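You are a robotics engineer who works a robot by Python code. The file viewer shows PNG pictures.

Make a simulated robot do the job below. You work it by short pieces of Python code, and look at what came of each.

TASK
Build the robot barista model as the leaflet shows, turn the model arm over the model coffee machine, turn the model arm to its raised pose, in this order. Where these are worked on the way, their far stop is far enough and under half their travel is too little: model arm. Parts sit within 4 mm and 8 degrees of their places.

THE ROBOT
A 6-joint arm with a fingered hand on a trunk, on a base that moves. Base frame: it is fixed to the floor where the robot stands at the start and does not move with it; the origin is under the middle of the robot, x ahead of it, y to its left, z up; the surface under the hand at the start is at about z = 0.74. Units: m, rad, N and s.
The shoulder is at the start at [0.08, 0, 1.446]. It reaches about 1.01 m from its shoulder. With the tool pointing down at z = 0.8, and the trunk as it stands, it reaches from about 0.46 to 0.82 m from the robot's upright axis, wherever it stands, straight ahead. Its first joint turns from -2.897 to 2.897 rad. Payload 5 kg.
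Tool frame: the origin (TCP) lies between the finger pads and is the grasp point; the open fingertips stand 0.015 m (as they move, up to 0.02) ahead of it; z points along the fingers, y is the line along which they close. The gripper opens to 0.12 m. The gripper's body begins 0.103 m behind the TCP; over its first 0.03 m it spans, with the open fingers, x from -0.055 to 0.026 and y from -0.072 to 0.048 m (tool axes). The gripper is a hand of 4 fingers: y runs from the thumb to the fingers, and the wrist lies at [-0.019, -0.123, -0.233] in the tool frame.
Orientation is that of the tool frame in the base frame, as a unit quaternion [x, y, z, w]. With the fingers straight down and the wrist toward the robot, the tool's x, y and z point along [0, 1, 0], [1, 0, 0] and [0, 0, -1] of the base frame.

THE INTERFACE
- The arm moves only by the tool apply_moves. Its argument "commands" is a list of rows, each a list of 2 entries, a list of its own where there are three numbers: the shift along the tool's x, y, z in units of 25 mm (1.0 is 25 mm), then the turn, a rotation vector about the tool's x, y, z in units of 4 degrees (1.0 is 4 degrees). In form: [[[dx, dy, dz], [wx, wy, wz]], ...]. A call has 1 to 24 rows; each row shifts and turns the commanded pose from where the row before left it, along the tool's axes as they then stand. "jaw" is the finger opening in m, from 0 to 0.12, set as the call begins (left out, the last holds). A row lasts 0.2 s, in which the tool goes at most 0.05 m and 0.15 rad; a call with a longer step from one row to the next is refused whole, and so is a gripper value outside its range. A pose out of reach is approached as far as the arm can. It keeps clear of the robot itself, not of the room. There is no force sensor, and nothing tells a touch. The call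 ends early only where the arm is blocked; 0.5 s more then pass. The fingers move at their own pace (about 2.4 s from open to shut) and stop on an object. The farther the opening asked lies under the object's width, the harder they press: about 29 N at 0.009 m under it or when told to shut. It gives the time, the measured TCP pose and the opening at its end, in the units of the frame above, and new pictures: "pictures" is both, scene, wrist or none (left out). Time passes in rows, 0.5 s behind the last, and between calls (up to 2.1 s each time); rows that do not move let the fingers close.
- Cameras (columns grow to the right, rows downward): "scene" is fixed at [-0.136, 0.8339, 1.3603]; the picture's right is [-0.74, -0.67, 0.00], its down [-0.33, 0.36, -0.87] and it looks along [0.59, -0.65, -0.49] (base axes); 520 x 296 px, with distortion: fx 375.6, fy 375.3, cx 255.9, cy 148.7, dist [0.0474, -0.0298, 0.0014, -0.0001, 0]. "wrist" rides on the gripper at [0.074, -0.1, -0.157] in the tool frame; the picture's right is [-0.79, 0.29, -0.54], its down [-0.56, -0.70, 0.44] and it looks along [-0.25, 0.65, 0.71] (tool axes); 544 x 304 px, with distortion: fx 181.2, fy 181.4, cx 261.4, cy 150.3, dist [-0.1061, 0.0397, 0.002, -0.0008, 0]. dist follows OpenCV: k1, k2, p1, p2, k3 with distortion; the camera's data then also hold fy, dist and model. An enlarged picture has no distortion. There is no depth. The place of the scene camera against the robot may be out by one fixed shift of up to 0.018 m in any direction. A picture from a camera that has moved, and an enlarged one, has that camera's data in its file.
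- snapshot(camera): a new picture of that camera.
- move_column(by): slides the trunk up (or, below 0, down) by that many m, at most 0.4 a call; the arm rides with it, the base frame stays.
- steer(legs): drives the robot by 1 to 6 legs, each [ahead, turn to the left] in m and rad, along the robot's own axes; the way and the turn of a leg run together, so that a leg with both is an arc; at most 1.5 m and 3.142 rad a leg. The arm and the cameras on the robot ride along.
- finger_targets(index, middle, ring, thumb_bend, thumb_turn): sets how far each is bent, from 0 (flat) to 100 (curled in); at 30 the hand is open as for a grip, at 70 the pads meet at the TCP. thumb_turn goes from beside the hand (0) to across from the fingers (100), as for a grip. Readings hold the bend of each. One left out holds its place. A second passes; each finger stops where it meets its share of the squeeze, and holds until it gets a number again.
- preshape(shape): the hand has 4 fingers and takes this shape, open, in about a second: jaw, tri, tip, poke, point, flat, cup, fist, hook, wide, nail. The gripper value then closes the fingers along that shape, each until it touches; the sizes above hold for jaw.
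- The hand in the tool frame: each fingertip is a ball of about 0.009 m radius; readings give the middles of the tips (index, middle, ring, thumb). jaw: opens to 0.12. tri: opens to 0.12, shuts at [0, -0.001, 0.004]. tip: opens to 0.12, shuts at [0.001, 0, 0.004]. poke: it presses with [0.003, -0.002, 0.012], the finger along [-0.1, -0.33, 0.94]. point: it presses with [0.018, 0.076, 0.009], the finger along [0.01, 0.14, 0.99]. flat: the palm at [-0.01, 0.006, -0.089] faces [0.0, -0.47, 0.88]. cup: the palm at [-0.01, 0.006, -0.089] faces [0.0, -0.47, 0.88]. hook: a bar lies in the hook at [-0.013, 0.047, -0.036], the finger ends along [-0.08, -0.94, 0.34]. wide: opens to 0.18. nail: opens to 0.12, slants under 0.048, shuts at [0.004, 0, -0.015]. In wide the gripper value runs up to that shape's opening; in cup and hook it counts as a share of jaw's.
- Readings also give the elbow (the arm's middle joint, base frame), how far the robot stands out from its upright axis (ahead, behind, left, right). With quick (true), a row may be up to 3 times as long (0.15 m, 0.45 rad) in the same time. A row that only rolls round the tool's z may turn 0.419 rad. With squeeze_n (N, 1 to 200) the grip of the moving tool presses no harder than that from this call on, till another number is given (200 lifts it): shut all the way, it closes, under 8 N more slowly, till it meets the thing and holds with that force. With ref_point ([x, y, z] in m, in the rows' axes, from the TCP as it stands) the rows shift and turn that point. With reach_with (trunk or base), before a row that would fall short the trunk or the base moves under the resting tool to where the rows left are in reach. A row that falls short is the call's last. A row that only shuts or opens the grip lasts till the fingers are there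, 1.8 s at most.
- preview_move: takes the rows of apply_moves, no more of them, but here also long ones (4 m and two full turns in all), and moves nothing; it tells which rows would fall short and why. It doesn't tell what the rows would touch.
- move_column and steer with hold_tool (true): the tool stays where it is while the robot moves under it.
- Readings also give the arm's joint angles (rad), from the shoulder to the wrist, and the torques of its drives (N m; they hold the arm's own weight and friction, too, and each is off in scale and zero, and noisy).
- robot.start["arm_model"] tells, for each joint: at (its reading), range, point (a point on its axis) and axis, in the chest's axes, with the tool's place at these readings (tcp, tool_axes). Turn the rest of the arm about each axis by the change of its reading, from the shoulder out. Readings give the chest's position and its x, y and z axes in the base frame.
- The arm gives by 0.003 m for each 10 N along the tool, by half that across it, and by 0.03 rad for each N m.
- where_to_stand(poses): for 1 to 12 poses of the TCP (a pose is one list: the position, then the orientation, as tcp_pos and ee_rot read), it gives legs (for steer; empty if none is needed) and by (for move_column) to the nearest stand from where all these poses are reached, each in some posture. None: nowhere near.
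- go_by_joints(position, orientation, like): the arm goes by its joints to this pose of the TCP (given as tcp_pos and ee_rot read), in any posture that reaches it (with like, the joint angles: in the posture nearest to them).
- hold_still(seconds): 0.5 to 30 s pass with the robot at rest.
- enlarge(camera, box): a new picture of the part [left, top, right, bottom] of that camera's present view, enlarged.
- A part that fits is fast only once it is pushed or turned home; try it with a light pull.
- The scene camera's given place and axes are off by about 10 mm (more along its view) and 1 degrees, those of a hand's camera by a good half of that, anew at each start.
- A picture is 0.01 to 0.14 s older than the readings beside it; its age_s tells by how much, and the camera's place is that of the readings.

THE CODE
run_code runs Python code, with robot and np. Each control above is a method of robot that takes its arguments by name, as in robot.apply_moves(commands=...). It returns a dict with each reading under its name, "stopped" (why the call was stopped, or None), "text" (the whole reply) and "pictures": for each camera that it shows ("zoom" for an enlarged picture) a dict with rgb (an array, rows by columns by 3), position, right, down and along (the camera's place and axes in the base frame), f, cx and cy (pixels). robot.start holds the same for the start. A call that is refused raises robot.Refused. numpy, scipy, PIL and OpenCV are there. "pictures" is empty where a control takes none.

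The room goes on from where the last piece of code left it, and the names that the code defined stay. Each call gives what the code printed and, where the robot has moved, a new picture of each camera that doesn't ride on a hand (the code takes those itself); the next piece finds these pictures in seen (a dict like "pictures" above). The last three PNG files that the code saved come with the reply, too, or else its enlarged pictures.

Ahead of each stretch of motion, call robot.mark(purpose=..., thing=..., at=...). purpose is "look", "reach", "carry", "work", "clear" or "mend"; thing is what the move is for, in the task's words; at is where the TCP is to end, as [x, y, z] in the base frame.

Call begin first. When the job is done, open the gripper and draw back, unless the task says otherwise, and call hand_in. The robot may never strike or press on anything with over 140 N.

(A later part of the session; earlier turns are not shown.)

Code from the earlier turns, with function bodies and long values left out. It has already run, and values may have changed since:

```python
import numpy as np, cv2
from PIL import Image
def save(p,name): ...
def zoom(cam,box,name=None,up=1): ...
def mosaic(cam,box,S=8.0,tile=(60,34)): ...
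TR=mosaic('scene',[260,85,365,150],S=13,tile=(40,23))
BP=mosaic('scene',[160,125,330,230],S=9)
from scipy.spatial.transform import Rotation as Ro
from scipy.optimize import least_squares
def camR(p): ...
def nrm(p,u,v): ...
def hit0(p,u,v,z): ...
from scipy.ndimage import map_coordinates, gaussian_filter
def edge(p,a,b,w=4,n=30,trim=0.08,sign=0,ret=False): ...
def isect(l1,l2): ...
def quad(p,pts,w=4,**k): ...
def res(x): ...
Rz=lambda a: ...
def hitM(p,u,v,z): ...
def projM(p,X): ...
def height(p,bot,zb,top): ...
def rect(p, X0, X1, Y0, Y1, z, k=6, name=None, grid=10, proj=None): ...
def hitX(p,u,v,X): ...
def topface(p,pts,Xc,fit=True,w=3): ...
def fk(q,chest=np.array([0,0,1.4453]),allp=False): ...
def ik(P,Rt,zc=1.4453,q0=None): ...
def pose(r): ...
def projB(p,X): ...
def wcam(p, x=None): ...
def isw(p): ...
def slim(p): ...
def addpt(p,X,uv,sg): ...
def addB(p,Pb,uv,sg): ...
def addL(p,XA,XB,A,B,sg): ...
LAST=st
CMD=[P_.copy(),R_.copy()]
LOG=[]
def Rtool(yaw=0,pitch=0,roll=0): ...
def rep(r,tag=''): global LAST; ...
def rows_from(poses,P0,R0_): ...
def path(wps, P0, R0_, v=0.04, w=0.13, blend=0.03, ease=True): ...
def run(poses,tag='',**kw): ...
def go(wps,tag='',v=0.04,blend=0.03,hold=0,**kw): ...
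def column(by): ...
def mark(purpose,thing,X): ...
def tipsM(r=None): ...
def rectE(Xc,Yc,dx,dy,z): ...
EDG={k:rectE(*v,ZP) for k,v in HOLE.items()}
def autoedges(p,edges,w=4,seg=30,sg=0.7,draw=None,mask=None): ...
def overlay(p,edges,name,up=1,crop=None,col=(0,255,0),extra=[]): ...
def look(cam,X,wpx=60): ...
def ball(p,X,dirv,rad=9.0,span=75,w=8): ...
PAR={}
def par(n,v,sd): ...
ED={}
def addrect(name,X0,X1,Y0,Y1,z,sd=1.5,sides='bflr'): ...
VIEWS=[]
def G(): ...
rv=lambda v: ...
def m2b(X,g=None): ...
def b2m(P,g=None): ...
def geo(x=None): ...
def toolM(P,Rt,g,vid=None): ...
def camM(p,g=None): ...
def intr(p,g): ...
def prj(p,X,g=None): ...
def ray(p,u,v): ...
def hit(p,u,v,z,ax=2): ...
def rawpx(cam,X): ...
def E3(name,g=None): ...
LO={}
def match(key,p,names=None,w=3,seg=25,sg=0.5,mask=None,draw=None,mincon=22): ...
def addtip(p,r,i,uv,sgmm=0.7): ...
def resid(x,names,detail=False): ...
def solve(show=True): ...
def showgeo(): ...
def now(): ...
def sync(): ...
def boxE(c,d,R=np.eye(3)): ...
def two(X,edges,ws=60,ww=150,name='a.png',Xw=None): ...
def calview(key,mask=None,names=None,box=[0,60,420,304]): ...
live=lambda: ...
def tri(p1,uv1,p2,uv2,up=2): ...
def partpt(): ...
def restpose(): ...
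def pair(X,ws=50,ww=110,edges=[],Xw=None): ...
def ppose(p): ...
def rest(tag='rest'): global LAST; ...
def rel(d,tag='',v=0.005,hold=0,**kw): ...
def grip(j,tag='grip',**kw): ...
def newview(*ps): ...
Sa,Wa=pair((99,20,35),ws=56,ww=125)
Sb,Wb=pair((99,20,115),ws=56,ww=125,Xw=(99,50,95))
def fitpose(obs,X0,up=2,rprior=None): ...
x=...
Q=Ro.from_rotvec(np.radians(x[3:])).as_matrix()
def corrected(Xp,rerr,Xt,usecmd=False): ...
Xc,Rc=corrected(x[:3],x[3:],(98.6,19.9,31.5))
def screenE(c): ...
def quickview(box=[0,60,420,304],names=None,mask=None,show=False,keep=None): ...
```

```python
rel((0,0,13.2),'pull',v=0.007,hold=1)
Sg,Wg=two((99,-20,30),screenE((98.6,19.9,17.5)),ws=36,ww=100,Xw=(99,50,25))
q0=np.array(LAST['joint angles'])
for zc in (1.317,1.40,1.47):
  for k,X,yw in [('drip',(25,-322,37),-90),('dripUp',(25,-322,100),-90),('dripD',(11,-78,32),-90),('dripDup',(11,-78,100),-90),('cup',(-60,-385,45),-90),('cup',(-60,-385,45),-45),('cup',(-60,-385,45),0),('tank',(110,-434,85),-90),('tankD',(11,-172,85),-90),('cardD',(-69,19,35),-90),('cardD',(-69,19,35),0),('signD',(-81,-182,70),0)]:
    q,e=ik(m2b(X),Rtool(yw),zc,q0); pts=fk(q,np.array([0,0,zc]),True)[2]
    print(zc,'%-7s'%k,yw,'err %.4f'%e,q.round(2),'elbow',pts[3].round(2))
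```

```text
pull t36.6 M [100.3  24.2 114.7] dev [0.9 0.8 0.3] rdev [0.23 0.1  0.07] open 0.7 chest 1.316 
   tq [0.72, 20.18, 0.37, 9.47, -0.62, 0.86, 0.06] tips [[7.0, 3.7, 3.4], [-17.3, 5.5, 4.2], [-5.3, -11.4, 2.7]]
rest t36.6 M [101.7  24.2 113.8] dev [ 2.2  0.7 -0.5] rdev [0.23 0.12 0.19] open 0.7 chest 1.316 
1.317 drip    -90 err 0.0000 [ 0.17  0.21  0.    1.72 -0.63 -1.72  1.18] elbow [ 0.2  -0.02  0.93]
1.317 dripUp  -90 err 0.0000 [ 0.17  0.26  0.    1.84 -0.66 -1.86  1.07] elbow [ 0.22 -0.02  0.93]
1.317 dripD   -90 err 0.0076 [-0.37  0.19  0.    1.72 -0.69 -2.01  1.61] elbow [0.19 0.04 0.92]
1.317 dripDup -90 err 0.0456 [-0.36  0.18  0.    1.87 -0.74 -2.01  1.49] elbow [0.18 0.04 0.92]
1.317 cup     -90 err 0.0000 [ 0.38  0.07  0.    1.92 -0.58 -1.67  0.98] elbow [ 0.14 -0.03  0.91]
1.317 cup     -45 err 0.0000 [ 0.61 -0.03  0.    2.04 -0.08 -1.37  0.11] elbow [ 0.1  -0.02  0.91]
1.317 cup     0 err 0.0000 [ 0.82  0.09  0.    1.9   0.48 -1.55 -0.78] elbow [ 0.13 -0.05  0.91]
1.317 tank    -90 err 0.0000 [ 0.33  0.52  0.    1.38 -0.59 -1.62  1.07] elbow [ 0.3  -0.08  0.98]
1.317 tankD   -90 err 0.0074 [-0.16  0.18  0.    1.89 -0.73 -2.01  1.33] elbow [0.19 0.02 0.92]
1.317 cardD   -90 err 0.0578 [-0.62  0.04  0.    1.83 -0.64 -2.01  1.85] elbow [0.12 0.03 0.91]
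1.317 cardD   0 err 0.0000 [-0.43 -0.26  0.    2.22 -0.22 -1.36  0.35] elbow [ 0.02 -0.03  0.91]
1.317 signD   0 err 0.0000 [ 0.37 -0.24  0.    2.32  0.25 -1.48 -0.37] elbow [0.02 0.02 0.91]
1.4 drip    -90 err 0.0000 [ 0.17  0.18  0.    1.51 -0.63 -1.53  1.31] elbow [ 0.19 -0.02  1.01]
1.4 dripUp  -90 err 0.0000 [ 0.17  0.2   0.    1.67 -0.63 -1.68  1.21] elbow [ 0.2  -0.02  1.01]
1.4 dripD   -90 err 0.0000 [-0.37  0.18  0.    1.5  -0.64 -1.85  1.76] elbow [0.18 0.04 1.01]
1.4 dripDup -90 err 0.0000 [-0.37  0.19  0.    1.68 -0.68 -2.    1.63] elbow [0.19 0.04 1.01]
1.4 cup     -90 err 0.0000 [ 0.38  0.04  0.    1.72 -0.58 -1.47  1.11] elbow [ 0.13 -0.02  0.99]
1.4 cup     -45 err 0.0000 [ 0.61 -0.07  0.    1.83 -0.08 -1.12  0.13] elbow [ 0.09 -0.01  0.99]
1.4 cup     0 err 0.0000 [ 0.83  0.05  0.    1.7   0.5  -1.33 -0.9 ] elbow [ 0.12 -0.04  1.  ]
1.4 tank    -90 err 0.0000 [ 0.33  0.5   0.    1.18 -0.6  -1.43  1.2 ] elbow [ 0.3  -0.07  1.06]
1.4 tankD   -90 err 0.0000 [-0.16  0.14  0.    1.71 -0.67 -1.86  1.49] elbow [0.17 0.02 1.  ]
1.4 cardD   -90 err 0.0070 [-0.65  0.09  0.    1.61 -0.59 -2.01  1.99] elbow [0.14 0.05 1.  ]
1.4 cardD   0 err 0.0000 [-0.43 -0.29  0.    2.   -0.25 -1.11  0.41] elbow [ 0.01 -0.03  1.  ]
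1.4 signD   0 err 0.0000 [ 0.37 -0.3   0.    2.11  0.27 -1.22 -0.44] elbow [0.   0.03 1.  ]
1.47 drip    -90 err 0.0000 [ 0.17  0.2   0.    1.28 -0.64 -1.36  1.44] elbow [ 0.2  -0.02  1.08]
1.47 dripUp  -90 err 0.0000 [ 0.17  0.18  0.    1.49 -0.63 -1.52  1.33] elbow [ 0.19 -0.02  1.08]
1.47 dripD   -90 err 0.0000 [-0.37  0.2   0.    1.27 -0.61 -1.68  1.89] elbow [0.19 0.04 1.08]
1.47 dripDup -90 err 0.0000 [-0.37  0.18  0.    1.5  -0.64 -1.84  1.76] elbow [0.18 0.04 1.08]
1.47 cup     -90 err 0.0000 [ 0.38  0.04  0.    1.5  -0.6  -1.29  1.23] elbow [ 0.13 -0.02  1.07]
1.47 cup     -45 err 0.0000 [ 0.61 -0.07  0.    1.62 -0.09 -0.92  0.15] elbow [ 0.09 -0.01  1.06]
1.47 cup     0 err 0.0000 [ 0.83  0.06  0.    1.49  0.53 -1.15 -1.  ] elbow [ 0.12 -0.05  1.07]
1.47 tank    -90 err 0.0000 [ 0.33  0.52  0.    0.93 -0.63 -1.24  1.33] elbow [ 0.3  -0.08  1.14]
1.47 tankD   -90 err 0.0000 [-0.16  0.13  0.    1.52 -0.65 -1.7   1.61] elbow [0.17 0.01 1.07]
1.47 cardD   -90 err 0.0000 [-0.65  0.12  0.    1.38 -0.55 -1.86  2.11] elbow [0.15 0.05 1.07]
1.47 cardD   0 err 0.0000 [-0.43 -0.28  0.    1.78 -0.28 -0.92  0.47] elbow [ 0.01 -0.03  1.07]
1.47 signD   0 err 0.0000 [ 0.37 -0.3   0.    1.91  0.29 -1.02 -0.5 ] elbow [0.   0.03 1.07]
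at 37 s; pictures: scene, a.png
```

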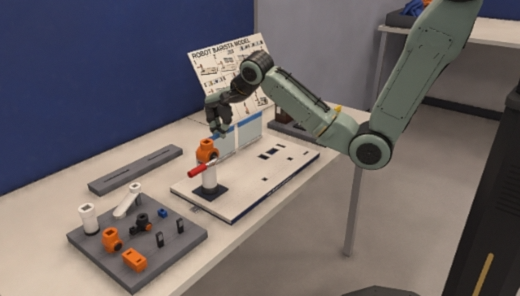

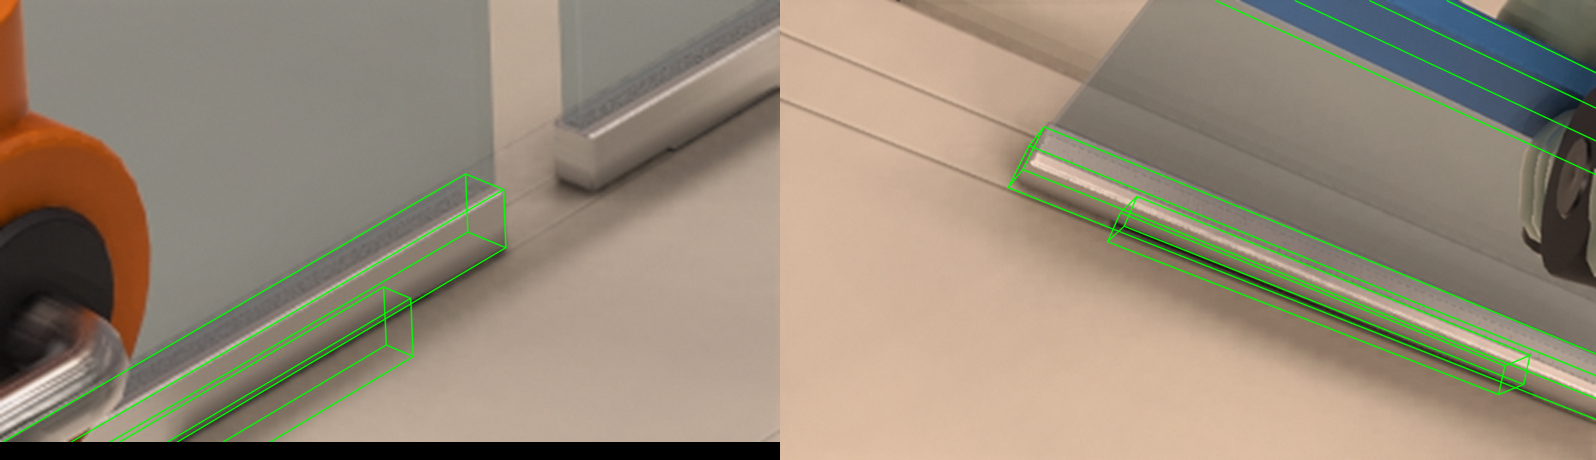

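```python
mark('clear','screen',(100,24,264))
grip(0.03,'open')
column(0.15)
mark('reach','drip tray',(25,-321.7,37))
r=go([((25,-321.7,135),Rtool(-90)),((25,-321.7,62),Rtool(-90))],'reach',v=0.045,blend=0.04,jaw=0.044); rest(); print(LAST['fingertips'])
V5,dr=calview('V5',names=live(),box=[0,0,420,304])
overlay(V5,[],'a.png',extra=dr)
S5=look('scene',(25,-322,45),44); S5['vid']=V5['vid']; overlay(S5,[(t,t+[0,0,-9]) for t in tipsM()]+boxE((25,-321.7,25.9),(52,34,8.4)),'b.png',up=2);
```

```text
open t38.2 M [ 99.7  23.9 115.4] dev [0.2 0.4 1. ] rdev [ 0.15  0.03 -0.09] open 32.0 chest 1.317 
   tips [[10.5, 24.1, 5.5], [-12.7, 23.9, 3.7], [-0.5, -24.9, 3.4]] [60.0, 60.0, 95.0, 59.0, 100.0]
col t40.6 M [ 99.3  24.1 265.8] dev [-0.2  0.6  1.4] rdev [ 0.15  0.03 -0.09] open 32.0 chest 1.465 
reach t43.9 M [  27.  -319.4   64. ] dev [2.  2.3 2. ] rdev [-0.11  0.   -0.02] open 44.6 chest 1.465 
rest t43.9 M [  27.4 -320.4   63.9] dev [2.4 1.3 1.9] rdev [-0.04 -0.    0.02] open 44.6 chest 1.465 
[[0.0112, 0.031, 0.0053], [-0.0109, 0.0312, 0.004], [-0.0331, -0.0083, -0.0649], [0.0004, -0.0317, 0.0034]]
yaw=58.10(1.50) Tx=510.96(0.51) Cx=-616.42(1.32) crx=-0.35(1.25) hx=-5.52(0.51) hrx=-1.68(1.75) Ty=119.60(0.47) Cy=736.07(1.25) cry=0.22(1.17) hy=9.18(0.72) hry=0.02(1.24) Tz=739.98(0.53) Cz=621.79(1.22) crz=-0.09(1.07) hz=1.81(0.72) hrz=-5.53(1.64) sf=-0.26(1.60) scx=-0.34(1.46) scy=-0.51(1.50) wf=-1.32(1.86) wcx=-0.44(1.64) wcy=-4.41(1.73) zP=17.59(0.10) zT=21.68(0.07) z0=0.00(0.01) zS=122.19(0.22)
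{'BP': (136, 0.1), 'TL': (67, 0.27), 'TR': (46, 0.17), 'SR': (59, 0.29), 'W0': (79, 0.14), 'V1': (70, 0.18), 'V2': (30, 0.12), 'V3': (46, 0.22), 'V4': (19, 0.07), 'V5': (11, 0.28)}
tips [[0.2, 0.7], [-1.1, -1.2], [-0.7, 0.3], [-0.4, -0.2], [-0.3, -0.0], [-0.4, -0.9], [-0.7, -0.6], [0.1, 0.2], [1.1, 1.1], [0.2, -0.9], [0.5, -0.1], [-0.6, -0.8], [0.3, -0.4], [0.0, 0.2], [0.8, -0.3], [-0.5, 0.8], [0.4, 0.0]]
at 44 s; pictures: scene, a.png, b.png
```

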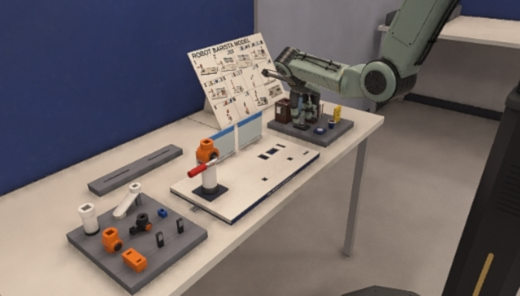

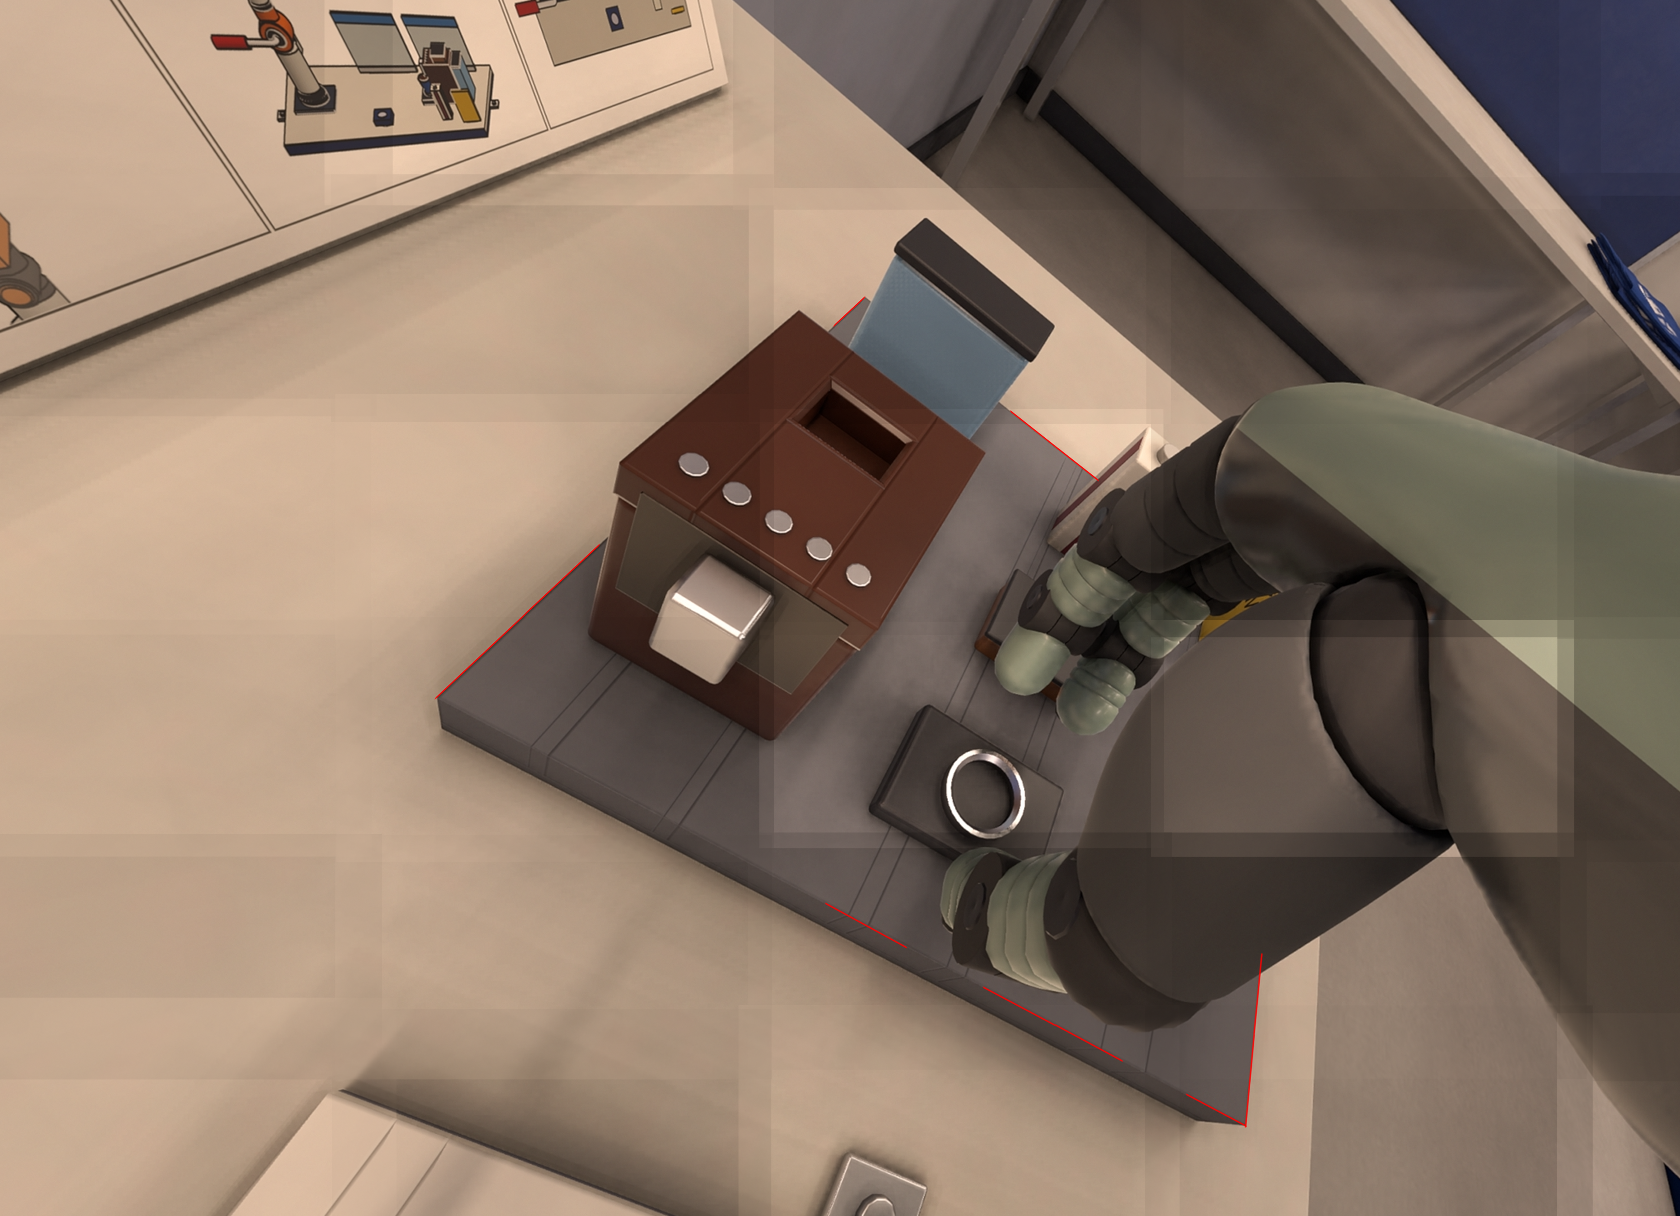

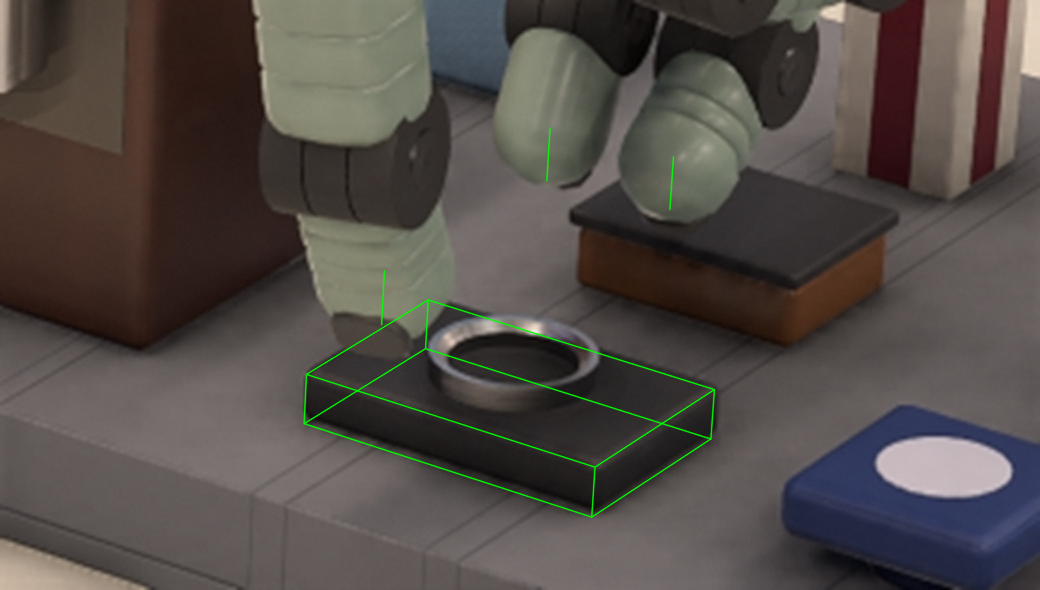

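```python
for i,uv in ((0,(551,131)),(1,(678,165))): addtip(S5,LAST,i,(np.array(uv)+.5)/2-.5)
for i,uv in ((0,(1023,666)),(1,(1086,706))): addtip(V5,LAST,i,uv)
match('V5',V5,w=6,names=[n for n in live() if not n.endswith('l_z0')]+['TR_l_z0'],mincon=15); solve()
for n,s_,w_ in [('mach BL',(190,221),(619,464)),('mach BR',(316,160),(800,311)),('mach FR',(470,204),(985,453)),('mach FL',(346,269),(876,629)),('hole BR',(340,185),(833,377)),('hole FR',(407,205),(919,439)),('hole FL',(369,224),(882,484)),('hole BL',(303,204),(788,421)),
 ('tank BR',(463,103),(926,218)),('tank FR',(607,143),(1054,326)),('tank BL',(425,123),(895,246)),('tank FL',(570,164),(1033,356)),('ring',(541.5,513),(985.5,794)),('drip BR',(496,482),(929,705)),('drip FR',(655,533),(1063,789)),('carton BL',(729,233),(1148,428))]: print(n,*tri(TR,s_,V5,w_,1))
showgeo()
```

```text
yaw=59.02(1.41) Tx=510.72(0.48) Cx=-616.62(1.29) crx=0.12(1.23) hx=-5.39(0.45) hrx=-1.67(1.66) Ty=119.72(0.46) Cy=735.85(1.24) cry=0.27(1.15) hy=8.62(0.58) hry=0.25(1.19) Tz=740.46(0.46) Cz=621.58(1.21) crz=0.11(1.06) hz=0.92(0.58) hrz=-6.55(1.54) sf=-0.13(1.59) scx=-0.36(1.43) scy=-0.03(1.47) wf=-0.02(1.67) wcx=0.26(1.52) wcy=-4.64(1.67) zP=17.53(0.09) zT=21.68(0.07) z0=0.00(0.01) zS=122.11(0.22)
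{'BP': (136, 0.07), 'TL': (67, 0.21), 'TR': (46, 0.16), 'SR': (59, 0.28), 'W0': (79, 0.12), 'V1': (70, 0.17), 'V2': (30, 0.13), 'V3': (46, 0.25), 'V4': (19, 0.1), 'V5': (24, 0.19)}
tips [[0.2, 0.9], [-1.0, -1.0], [-0.6, 0.5], [-0.5, -0.0], [-0.3, 0.2], [-0.3, -0.7], [-0.7, -0.5], [0.1, 0.4], [1.1, 1.3], [0.3, -0.7], [0.6, 0.1], [-0.5, -0.7], [0.4, -0.4], [0.0, 0.2], [0.9, -0.1], [-0.5, 1.0], [0.6, 0.2], [-0.1, -0.3], [-0.6, -1.2], [0.3, -0.2], [0.0, -0.7]]
mach BL [ 136.7 -306.7   98.7] 0.6
mach BR [ 137.2 -369.9   97.4] 0.2
mach FR [  83.3 -369.2   97.4] 0.3
mach FL [  83.5 -307.6   97.6] 0.1
hole BR [ 121.9 -359.8   96.4] 0.3
hole FR [  98.4 -359.8   96.4] 0.5
hole FL [  99.  -341.3   96.2] 0.1
hole BL [ 122.  -340.8   96.4] 1.1
tank BR [ 135.4 -444.8   93.2] 0.5
tank FR [  85.  -445.7   92.2] 0.7
tank BL [ 135.4 -423.9   92.6] 0.5
tank FL [  85.5 -426.1   91.4] 0.3
ring [  25.1 -321.7   34.8] 0.4
drip BR [  51.1 -339.    30.5] 0.2
drip FR [  -1.  -339.8   29.7] 0.2
carton BL [  38.9 -444.    80.5] 10.5
TL X 25.55 Y 384.72  dX 250.51 dY 209.90
TR X 25.41 Y -384.02  dX 250.41 dY 209.96
card X -68.95 Y 19.32  dX 15.83 dY 15.99
carton X -61.03 Y -120.20  dX 17.94 dY 17.91
drip X 10.12 Y -78.51  dX 34.63 dY 24.08
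mach X 10.20 Y -125.29  dX 26.46 dY 43.86
plate X 0.24 Y 0.09  dX 230.47 dY 429.82
rack X 275.37 Y 199.94  dX 56.18 dY 299.97
s1 X 275.03 Y 274.91  dX 5.07 dY 119.95
s2 X 274.98 Y 125.01  dX 4.96 dY 120.01
sign X -80.89 Y -182.00  dX 8.82 dY 28.20
slotL X 98.73 Y 19.94  dX 9.89 dY 84.83
slotR X 98.78 Y -119.89  dX 9.63 dY 84.40
tank X 10.23 Y -172.17  dX 34.56 dY 13.97
at 44 s; pictures: none, as the robot has not moved
```

```python
LO['V3']=(LO['V3'][0],[o for o in LO['V3'][1] if not o[0].startswith(('drip_b','mach_b','tank_b'))]); solve(False)
def vpose(vid):
    # best estimate of the resting tool pose in M for a localized view
    P,Rr=pose(VIEWS[vid]); return toolM(P,Rr,G(),vid)
def adapt(k=0.7,kr=0.4,vid=None):
    P,Rr=pose(LAST)
    if vid is not None: Pm,Rm=vpose(vid); P=m2b(Pm); Rr=geo()[0]@Rm
    CMD[0]=CMD[0]+k*(P-CMD[0]); CMD[1]=rv(kr*Ro.from_matrix(Rr@CMD[1].T).as_rotvec())@CMD[1]
print(vpose(V5['vid'])[0]); adapt(0.9,0.5,V5['vid']); print(b2m(CMD[0]))
go([((25.1,-320.9,35.6),Rtool(-90))],'down',v=0.012,hold=1); print(LAST['joint torques']); rest()
Sg,Wg=two((25,-322,33),boxE((25.1,-321.9,25.9),(52,34,8.4)),ws=36,ww=110)
```

```text
[  26.5712 -319.2638   63.8148]
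[  26.3621 -319.4711   63.5773]
down t45.0 M [  26.  -322.2   36.8] dev [ 0.9 -1.3  1.2] rdev [-0.46  0.01 -0.06] open 44.7 chest 1.466 
[-0.86, 16.07, 0.26, 5.73, -0.46, 0.26, 0.24]
rest t45.0 M [  24.7 -321.8   37.5] dev [-0.4 -0.9  1.9] rdev [-0.38 -0.05 -0.09] open 44.7 chest 1.466
at 45 s; pictures: scene, a.png
```

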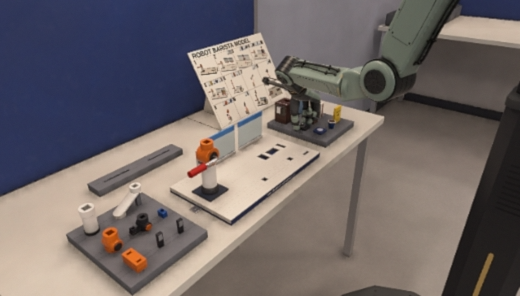

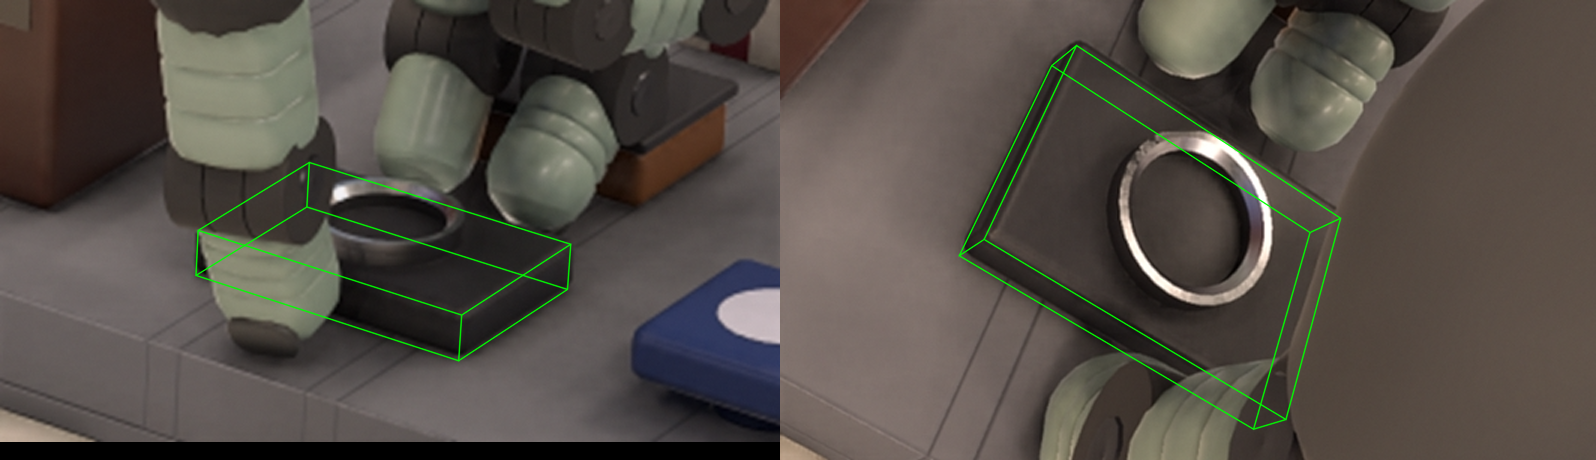

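```python
print([ (t,r['joint torques']) for t,r,_,_ in LOG[-5:]])
grip(0.0,'close',squeeze_n=10); print(LAST['joint torques']); rest()
def ringE(c,r,n=24):
    a=np.linspace(0,2*np.pi,n+1); P=np.array(c,float)+np.stack([r*np.cos(a),r*np.sin(a),0*a],1); return [(P[i],P[i+1]) for i in range(n)]
def dripE(c):
    c=np.array(c,float); return boxE(c+[0,0,4.2],(52,34,8.4))+ringE(c+[0,0,13.2],12.7)
Sg,Wg=two((25,-322,33),dripE((25.1,-321.9,21.7)),ws=36,ww=110)
```

```text
[('col', [-1.58, 19.17, 0.37, 7.69, -0.38, 1.03, 0.17]), ('reach', [-1.31, 17.9, 0.01, 7.32, -1.46, 0.35, 0.1]), ('rest', [-1.31, 17.9, 0.01, 7.32, -1.46, 0.35, 0.1]), ('down', [-0.86, 16.07, 0.26, 5.73, -0.46, 0.26, 0.24]), ('rest', [-0.86, 16.07, 0.26, 5.73, -0.46, 0.26, 0.24])]
close t46.5 M [  26.4 -322.4   36.7] dev [ 1.3 -1.5  1.1] rdev [-0.24 -0.22 -0.06] open 30.2 chest 1.466 
   tips [[11.2, 24.2, 4.8], [-10.9, 25.3, 4.1], [0.1, -25.3, 2.3]] [59.0, 60.0, 98.0, 60.0, 100.0]
[-1.65, 14.72, 0.72, 5.05, -0.53, 0.17, 0.18]
rest t46.5 M [  24.3 -322.    35.9] dev [-0.8 -1.1  0.3] rdev [-0.08 -0.18  0.03] open 30.2 chest 1.466
at 47 s; pictures: scene, a.png
```

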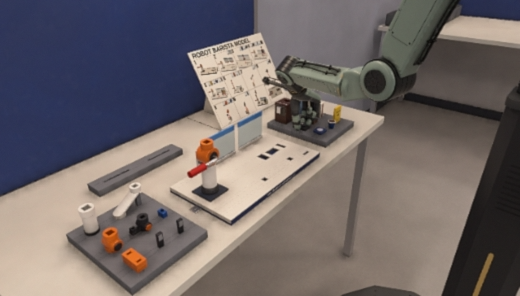

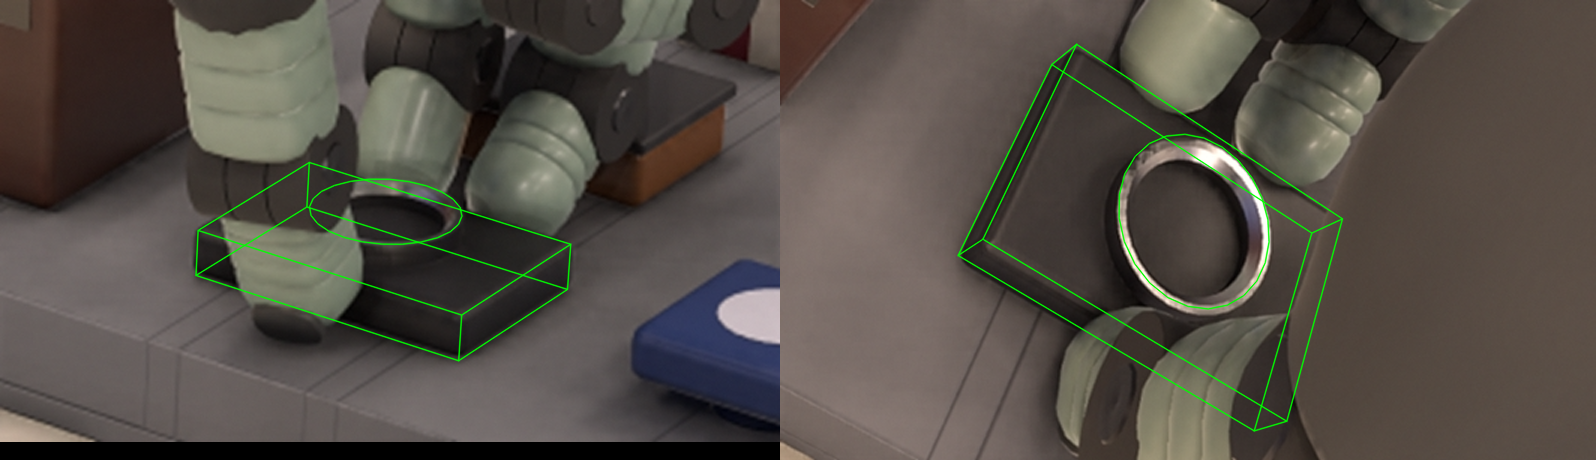

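```python
mark('carry','drip tray',(11,-77.5,32))
rel((0,0,22),'lift',v=0.006)
Sg,Wg=two((25,-322,50),dripE((25.1,-321.9,43.7)),ws=36,ww=110)
```

```text
lift t47.9 M [  25.  -321.6   58.4] dev [-0.1 -0.7  0.8] rdev [ 0.    0.11 -0.06] open 30.2 chest 1.466 
   tq [-0.39, 18.73, 0.67, 6.72, -1.47, 0.36, 0.06] tips [[11.2, 24.2, 4.8], [-10.9, 25.3, 4.1], [0.1, -25.3, 2.3]]
rest t47.9 M [  23.7 -320.6   57. ] dev [-1.4  0.3 -0.6] rdev [ 0.   -0.01 -0.09] open 30.2 chest 1.466
at 48 s; pictures: scene, a.png
```

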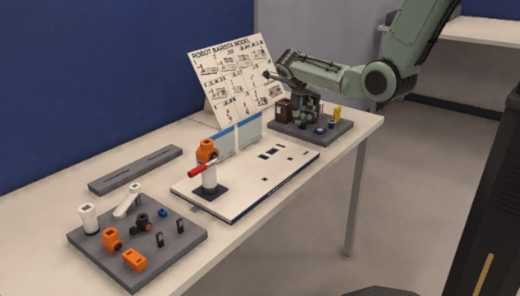

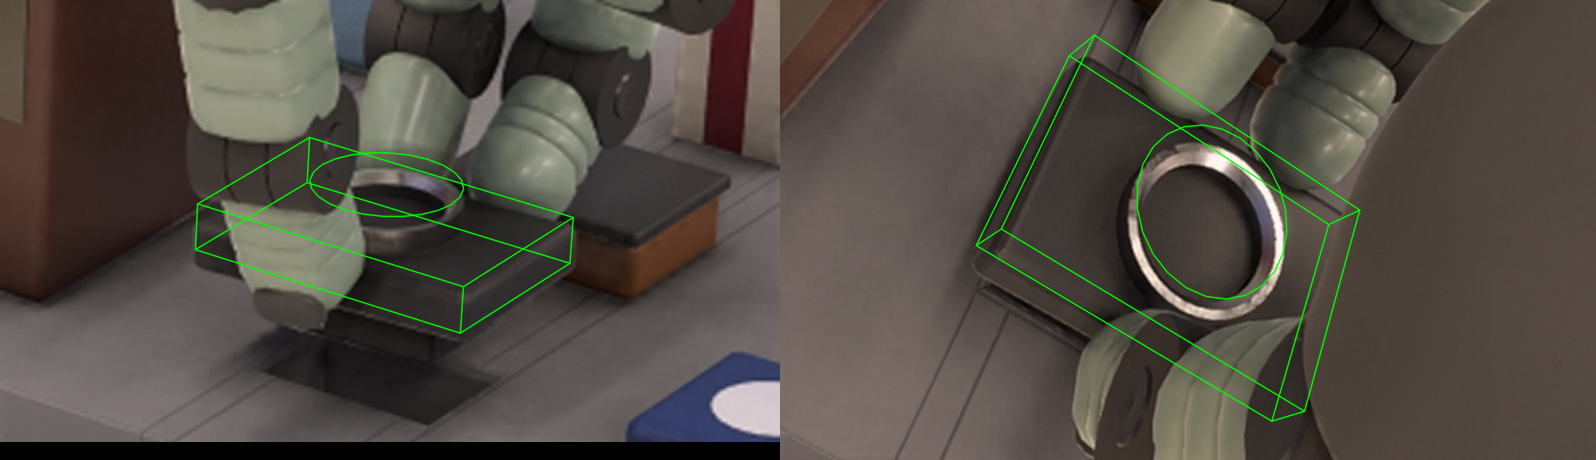

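```python
Rg=CMD[1].copy(); X0=b2m(CMD[0])
go([(X0+[0,20,8],Rg),((11,-78.3,64),Rg),((11,-78.3,50),Rg)],'carry',v=0.03,blend=0.012); rest(); print(LAST['fingertips'])
vid=quickview(box=[0,0,420,304],keep='V6'); solve()
def pair(X,ws=36,ww=100,edges=[],Xw=None,vid=None):
    s_=look('scene',X,ws); w_=look('wrist',X if Xw is None else Xw,ww)
    if vid is not None: w_['vid']=vid; s_['vid']=vid
    A=overlay(s_,edges,None,up=2);B=overlay(w_,edges,None,up=2)
    Image.fromarray(A).save('a.png');Image.fromarray(B).save('b.png'); return s_,w_
Sa,Wa=pair((11,-78,33),vid=vid,edges=EDG['drip'])
```

```text
carry t50.4 M [ 10.1 -79.2  49.6] dev [-0.9 -0.9 -0.4] rdev [-0.11  0.12 -0.06] open 30.2 chest 1.466 
rest t50.4 M [  9.4 -79.9  49. ] dev [-1.6 -1.6 -1. ] rdev [-0.11  0.12 -0.06] open 30.2 chest 1.466 
[[0.0112, 0.0242, 0.0048], [-0.0111, 0.0238, 0.0045], [-0.0334, -0.0041, -0.0778], [0.0001, -0.0253, 0.0023]]
view 6 n 27 corr [ 0.05 -0.5  -0.71 -1.85 -1.39  5.91] med 0.52
yaw=58.95(1.36) Tx=510.81(0.42) Cx=-616.51(1.28) crx=0.27(1.21) hx=-5.97(0.40) hrx=-1.53(1.51) Ty=119.74(0.42) Cy=735.82(1.23) cry=0.40(1.15) hy=8.66(0.55) hry=0.75(1.08) Tz=740.55(0.43) Cz=621.63(1.21) crz=0.24(1.05) hz=1.08(0.54) hrz=-6.98(1.45) sf=-0.07(1.59) scx=-0.53(1.42) scy=0.06(1.46) wf=-0.87(1.62) wcx=1.22(1.43) wcy=-3.49(1.62) zP=17.50(0.09) zT=21.71(0.07) z0=0.00(0.01) zS=122.09(0.21)
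{'BP': (136, 0.07), 'TL': (67, 0.19), 'TR': (46, 0.15), 'SR': (59, 0.28), 'W0': (79, 0.15), 'V1': (70, 0.18), 'V2': (30, 0.13), 'V3': (42, 0.21), 'V4': (19, 0.09), 'V5': (24, 0.19), 'V6': (27, 0.32)}
tips [[0.4, 0.9], [-0.9, -1.0], [-0.4, 0.4], [-0.4, -0.0], [-0.3, 0.1], [-0.3, -0.7], [-0.7, -0.5], [0.2, 0.4], [1.2, 1.3], [0.3, -0.7], [0.6, 0.1], [-0.5, -0.6], [0.3, -0.4], [0.0, 0.1], [0.9, -0.1], [-0.5, 1.0], [0.6, 0.2], [-0.0, -0.3], [-0.6, -1.1], [0.3, -0.3], [-0.0, -0.8]]
at 50 s; pictures: scene, a.png, b.png
```

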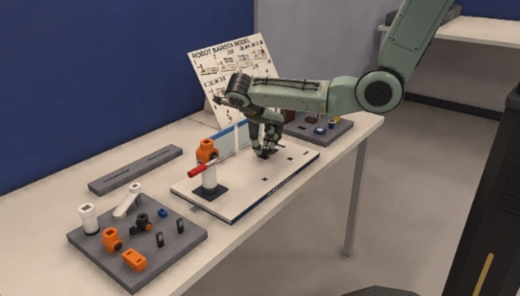

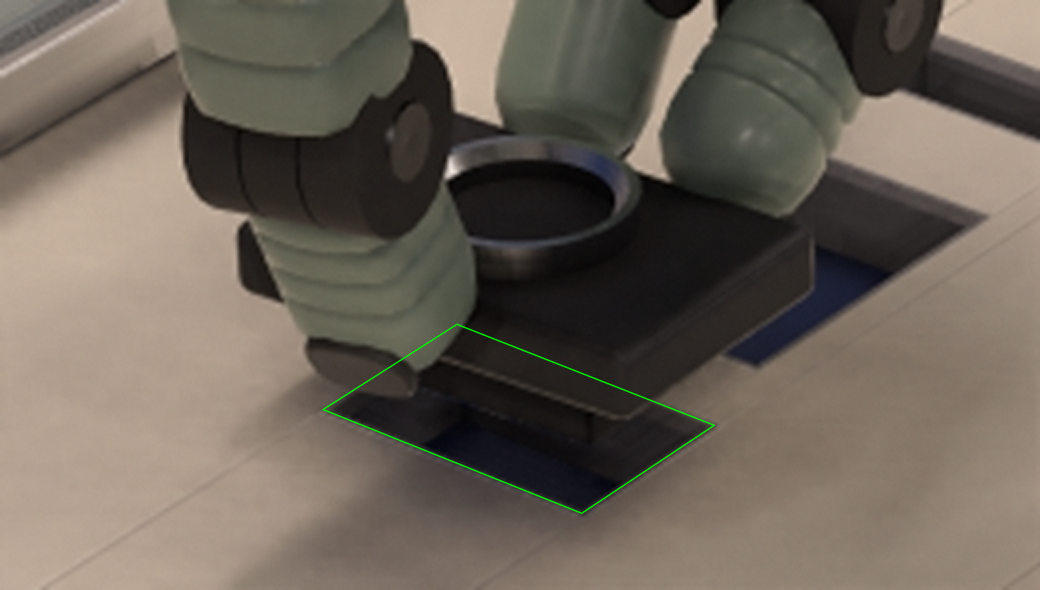

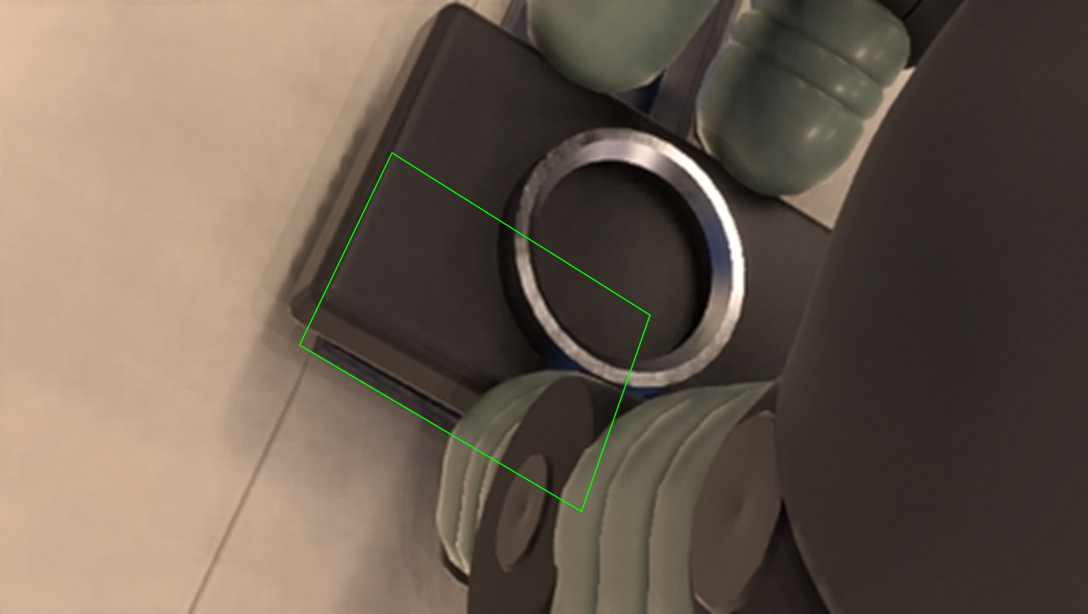

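```python
V6=mosaic('wrist',[0,0,420,304],S=4,tile=(140,78)); V6['vid']=vid; dr=[]
match('V6',V6,w=4,names=[n for n in live() if not n.endswith('l_z0')],draw=dr)
overlay(V6,[E3(n) for n in live() if n.endswith(('zP','zT'))],'a.png',extra=dr,crop=(0,100,1500,1216))
print([ (o[0]) for o in LO['V6'][1]])
```

```text
['plate_b_zP', 'plate_b_zP', 'plate_b_zP', 'plate_f_zP', 'plate_f_zP', 'plate_r_zP', 'plate_r_zP', 'plate_r_zP', 'slotR_f_zP', 'slotR_f_zP', 'slotR_f_zP', 'slotL_f_zP', 'slotL_f_zP', 'tank_b_zP', 'mach_b_zP', 'drip_b_zP', 'TR_b_zT', 'TR_b_zT', 'TR_b_zT', 'TR_b_zT', 'TR_l_zT', 'TR_l_zT', 'TR_l_zT', 'TR_l_zT', 'TR_l_zT', 'TR_r_zT', 'TR_r_zT', 'TR_r_zT', 'TR_r_zT', 'TR_r_zT']
at 50 s; pictures: a.png
```

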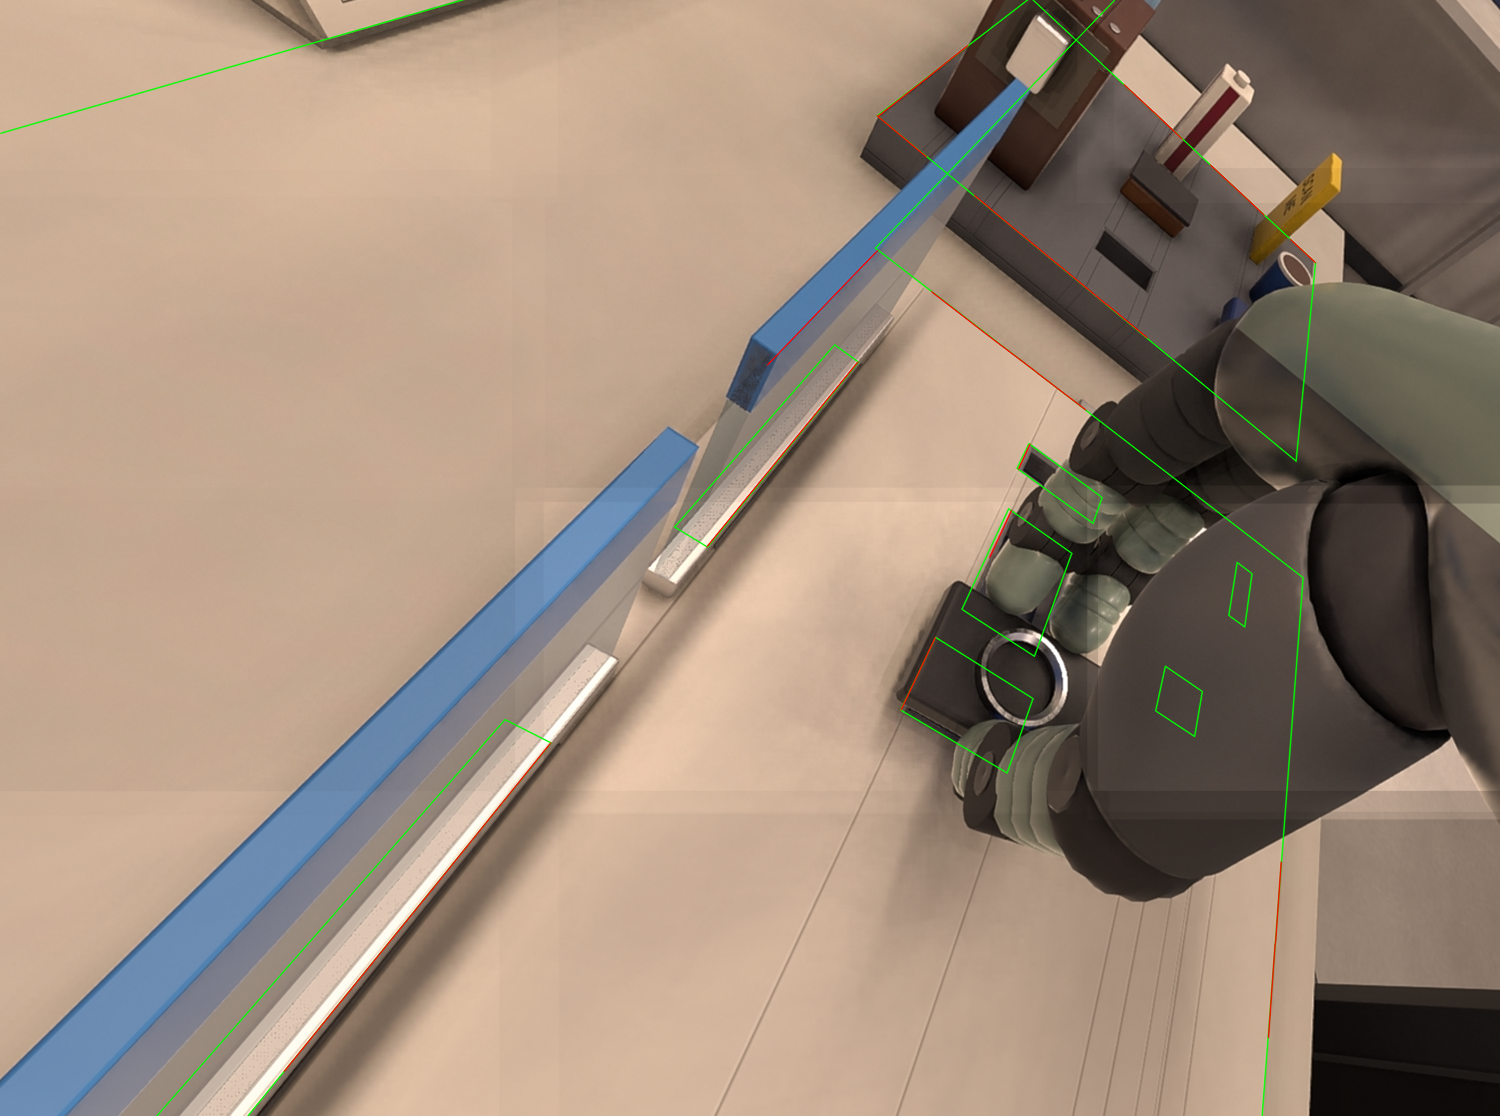

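```python
_edge0=edge
def ridge(p,a,b,w=4,n=12,trim=0.2):
    if '_g' not in p: p['_g']=gaussian_filter(np.asarray(p['rgb']).astype(float),(0.8,0.8,0))
    Gm=p.setdefault('_gm',p['_g'].mean(2)); a=np.array(a,float);b=np.array(b,float); d=(b-a)/np.linalg.norm(b-a); nn=np.array([-d[1],d[0]]); s=np.arange(-w-3,w+3.01,0.25)
    P=[];con=[]
    for t0 in (0.25,0.5,0.75):
        pr=np.mean([map_coordinates(Gm,(a+(b-a)*t+s[:,None]*nn)[:,::-1].T,order=1,mode='nearest') for t in np.linspace(t0-0.12,t0+0.12,9)],0)
        k=12; m=np.minimum(pr[:-2*k],pr[2*k:])-pr[k:-k]; i=np.argmax(m); ww=np.maximum(m-0.6*m[i],0)*(np.abs(np.arange(len(m))-i)<6)
        if m[i]<2.5 or pr[i]<90: return None
        P.append(s[k:-k]@ww/ww.sum())
    if np.ptp(P)>0.6: return None
    return (a+b)/2+nn*np.mean(P)
RID={}
for nm,X in (('r1',29.0),('r2',-7.2),('r3',-52),('r4',-85.5)):
    par(nm+'.x',X,1); par(nm+'.y0',100 if X>-40 else 205,0.001); par(nm+'.y1',-60 if X>-40 else -100,0.001); ED[nm+'_ridge']=((nm+'.x',nm+'.y0','zP'),(nm+'.x',nm+'.y1','zP'))
def slim(p): return {k:v for k,v in p.items() if k not in('rgb','_g','_gm')}
_match0=match
def match(key,p,names=None,w=3,seg=25,sg=0.5,mask=None,draw=None,mincon=22):
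    names=names or list(ED)
    _match0(key,p,[n for n in names if not n.endswith('ridge')] or ['plate_r_zP'],w,seg,sg,mask,draw,mincon); out=LO[key][1]; H,W=p['rgb'].shape[:2]; g=G(); C,Rr=camM(p,g)
    for nm in names:
        if not nm.endswith('ridge'): continue
        A,B=E3(nm,g); k=int(np.linalg.norm(B-A)/20); got=[]
        for i in range(k):
            a3=A+(B-A)*i/k;b3=A+(B-A)*(i+1)/k
            if min((a3-C)@Rr[:,2],(b3-C)@Rr[:,2])<20: continue
            a,b=prj(p,[a3,b3],g)
            if min(*a,*b)<12 or max(a[0],b[0])>W-12 or max(a[1],b[1])>H-12 or np.linalg.norm(a-b)<14 or (mask and (mask(a) or mask(b))): continue
            m=ridge(p,a,b,w=w)
            if m is not None:
                got.append(m)
                if draw is not None: draw.append((m-(b-a)*.3,m+(b-a)*.3))
        out+=[(nm,m,sg*max(1,np.sqrt(len(got)/3))) for m in got]
    return len(out)
DEAD=['_','s1','s2','slot','plate_b','drip']
live=lambda:[n for n in ED if not n.startswith(tuple(DEAD))]
match('BPr',BP,names=[n for n in ED if n.endswith('ridge')],sg=0.7); print(len(LO['BPr'][1]))
match('V6',V6,w=5,names=[n for n in live() if not n.endswith('l_z0')]); solve(); print([round(PAR['v6.%d'%i][0],2) for i in range(6)],[round(PAR['r%d.x'%i][0],2) for i in (1,2,3,4)])
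print(tri(Sa,(537,192),Wa,(630,258)))
x=fitpose([(Sa,(537,192),(0,0,13.2)),(Wa,(630,258),(0,0,13.2)),(Sa,(814,229),(-25.7,-16.7,8)),(Sa,(813,292),(-25.7,-16.7,0.3)),(Sa,(624,419),(-25.7,16.7,0.3)),(Sa,(238,283),(25.7,16.7,0.3)),(Wa,(452,1),(25.7,-16.7,8)),(Wa,(289,315),(25.7,16.7,0.3)),(Sa,(592,443),(-16,10,-10))],(11,-78,33))
overlay(Sa,[(x[:3]+rv(np.radians(x[3:]))@a_,x[:3]+rv(np.radians(x[3:]))@b_) for a_,b_ in dripE((0,0,0))+boxE((0,0,-5),(32,20,10))],'a.png',up=1.5);
```

```text
55
yaw=59.23(1.36) Tx=510.49(0.42) Cx=-616.50(1.25) crx=0.04(1.21) hx=-5.28(0.42) hrx=-0.88(1.51) Ty=119.82(0.42) Cy=735.95(1.23) cry=0.30(1.14) hy=8.24(0.55) hry=-0.41(1.07) Tz=740.57(0.43) Cz=621.47(1.19) crz=0.18(1.04) hz=0.76(0.54) hrz=-6.21(1.45) sf=-0.22(1.57) scx=-0.59(1.41) scy=0.02(1.46) wf=0.18(1.63) wcx=0.39(1.44) wcy=-3.04(1.64) zP=17.54(0.09) zT=21.71(0.07) z0=0.00(0.01) zS=122.09(0.21)
{'BP': (136, 0.07), 'TL': (67, 0.22), 'TR': (46, 0.13), 'SR': (59, 0.25), 'W0': (79, 0.16), 'V1': (70, 0.17), 'V2': (30, 0.13), 'V3': (42, 0.19), 'V4': (19, 0.1), 'V5': (24, 0.15), 'V6': (23, 0.3), 'BPr': (55, 0.09)}
tips [[0.2, 0.9], [-1.0, -1.0], [-0.6, 0.5], [-0.5, 0.0], [-0.2, 0.2], [-0.3, -0.7], [-0.7, -0.5], [0.1, 0.5], [1.1, 1.4], [0.3, -0.7], [0.6, 0.1], [-0.6, -0.7], [0.5, -0.4], [0.1, 0.1], [1.0, -0.0], [-0.4, 1.0], [0.6, 0.3], [0.2, -0.1], [-0.3, -1.0], [0.5, -0.2], [0.1, -0.8]]
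[0.98, 0.27, 0.12, -0.24, 0.56, -0.05] [28.55, -8.03, -52.51, -86.6]
(array([ 10.2, -79.9,  45. ]), 1.4)
pose [ 10.88 -79.56  33.02  -0.87   0.97   1.66] res [-1.5 -0.7  0.3 -0.7 -1.1  0.2 -0.9 -0.   0.3  0.1  0.9  0.3  0.1  0.4  0.5 -0.3 -0.1  0.7]
at 50 s; pictures: a.png
```

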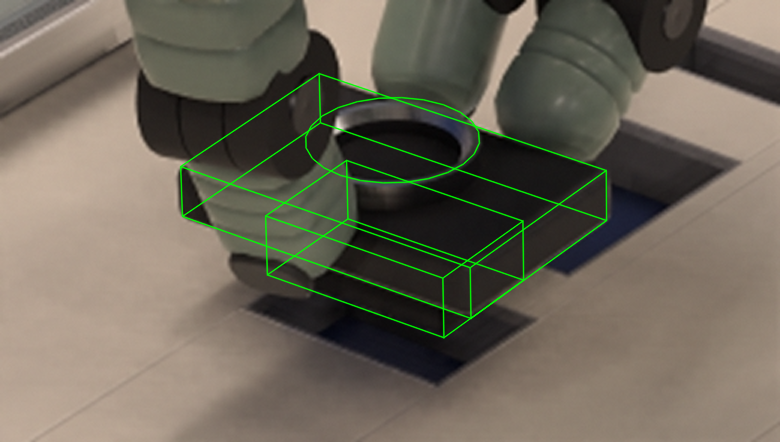

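```python
Xc,Rc=corrected((10.5,-79.7,32.6),(-0.4,0.5,1.2),(10.6,-78.4,29.0))
mark('work','drip tray',(11,-77,33))
go([(Xc,Rc),(Xc+[0,0,-19],Rc)],'press',v=0.004,blend=0.001,hold=1); print(LAST['joint torques'],LAST['fingertips']); rest()
Sg,Wg=two((11,-78,25),dripE((10.6,-78.4,17.5)),ws=32,ww=100)
```

```text
press t52.2 M [ 11.2 -78.1  32.7] dev [-0.2 -0.8  5.4] rdev [ 0.03 -0.43  0.11] open 30.0 chest 1.466 
[-1.1, 13.71, -0.02, 3.88, 0.45, 0.77, 0.03] [[0.0125, 0.0238, 0.0048], [-0.0111, 0.0238, 0.0045], [-0.0329, -0.0055, -0.0768], [-0.0005, -0.0249, 0.0031]]
rest t52.2 M [  9.6 -79.   31.4] dev [-1.7 -1.7  4. ] rdev [ 0.17 -0.49  0.21] open 30.0 chest 1.466
at 52 s; pictures: scene, a.png
```

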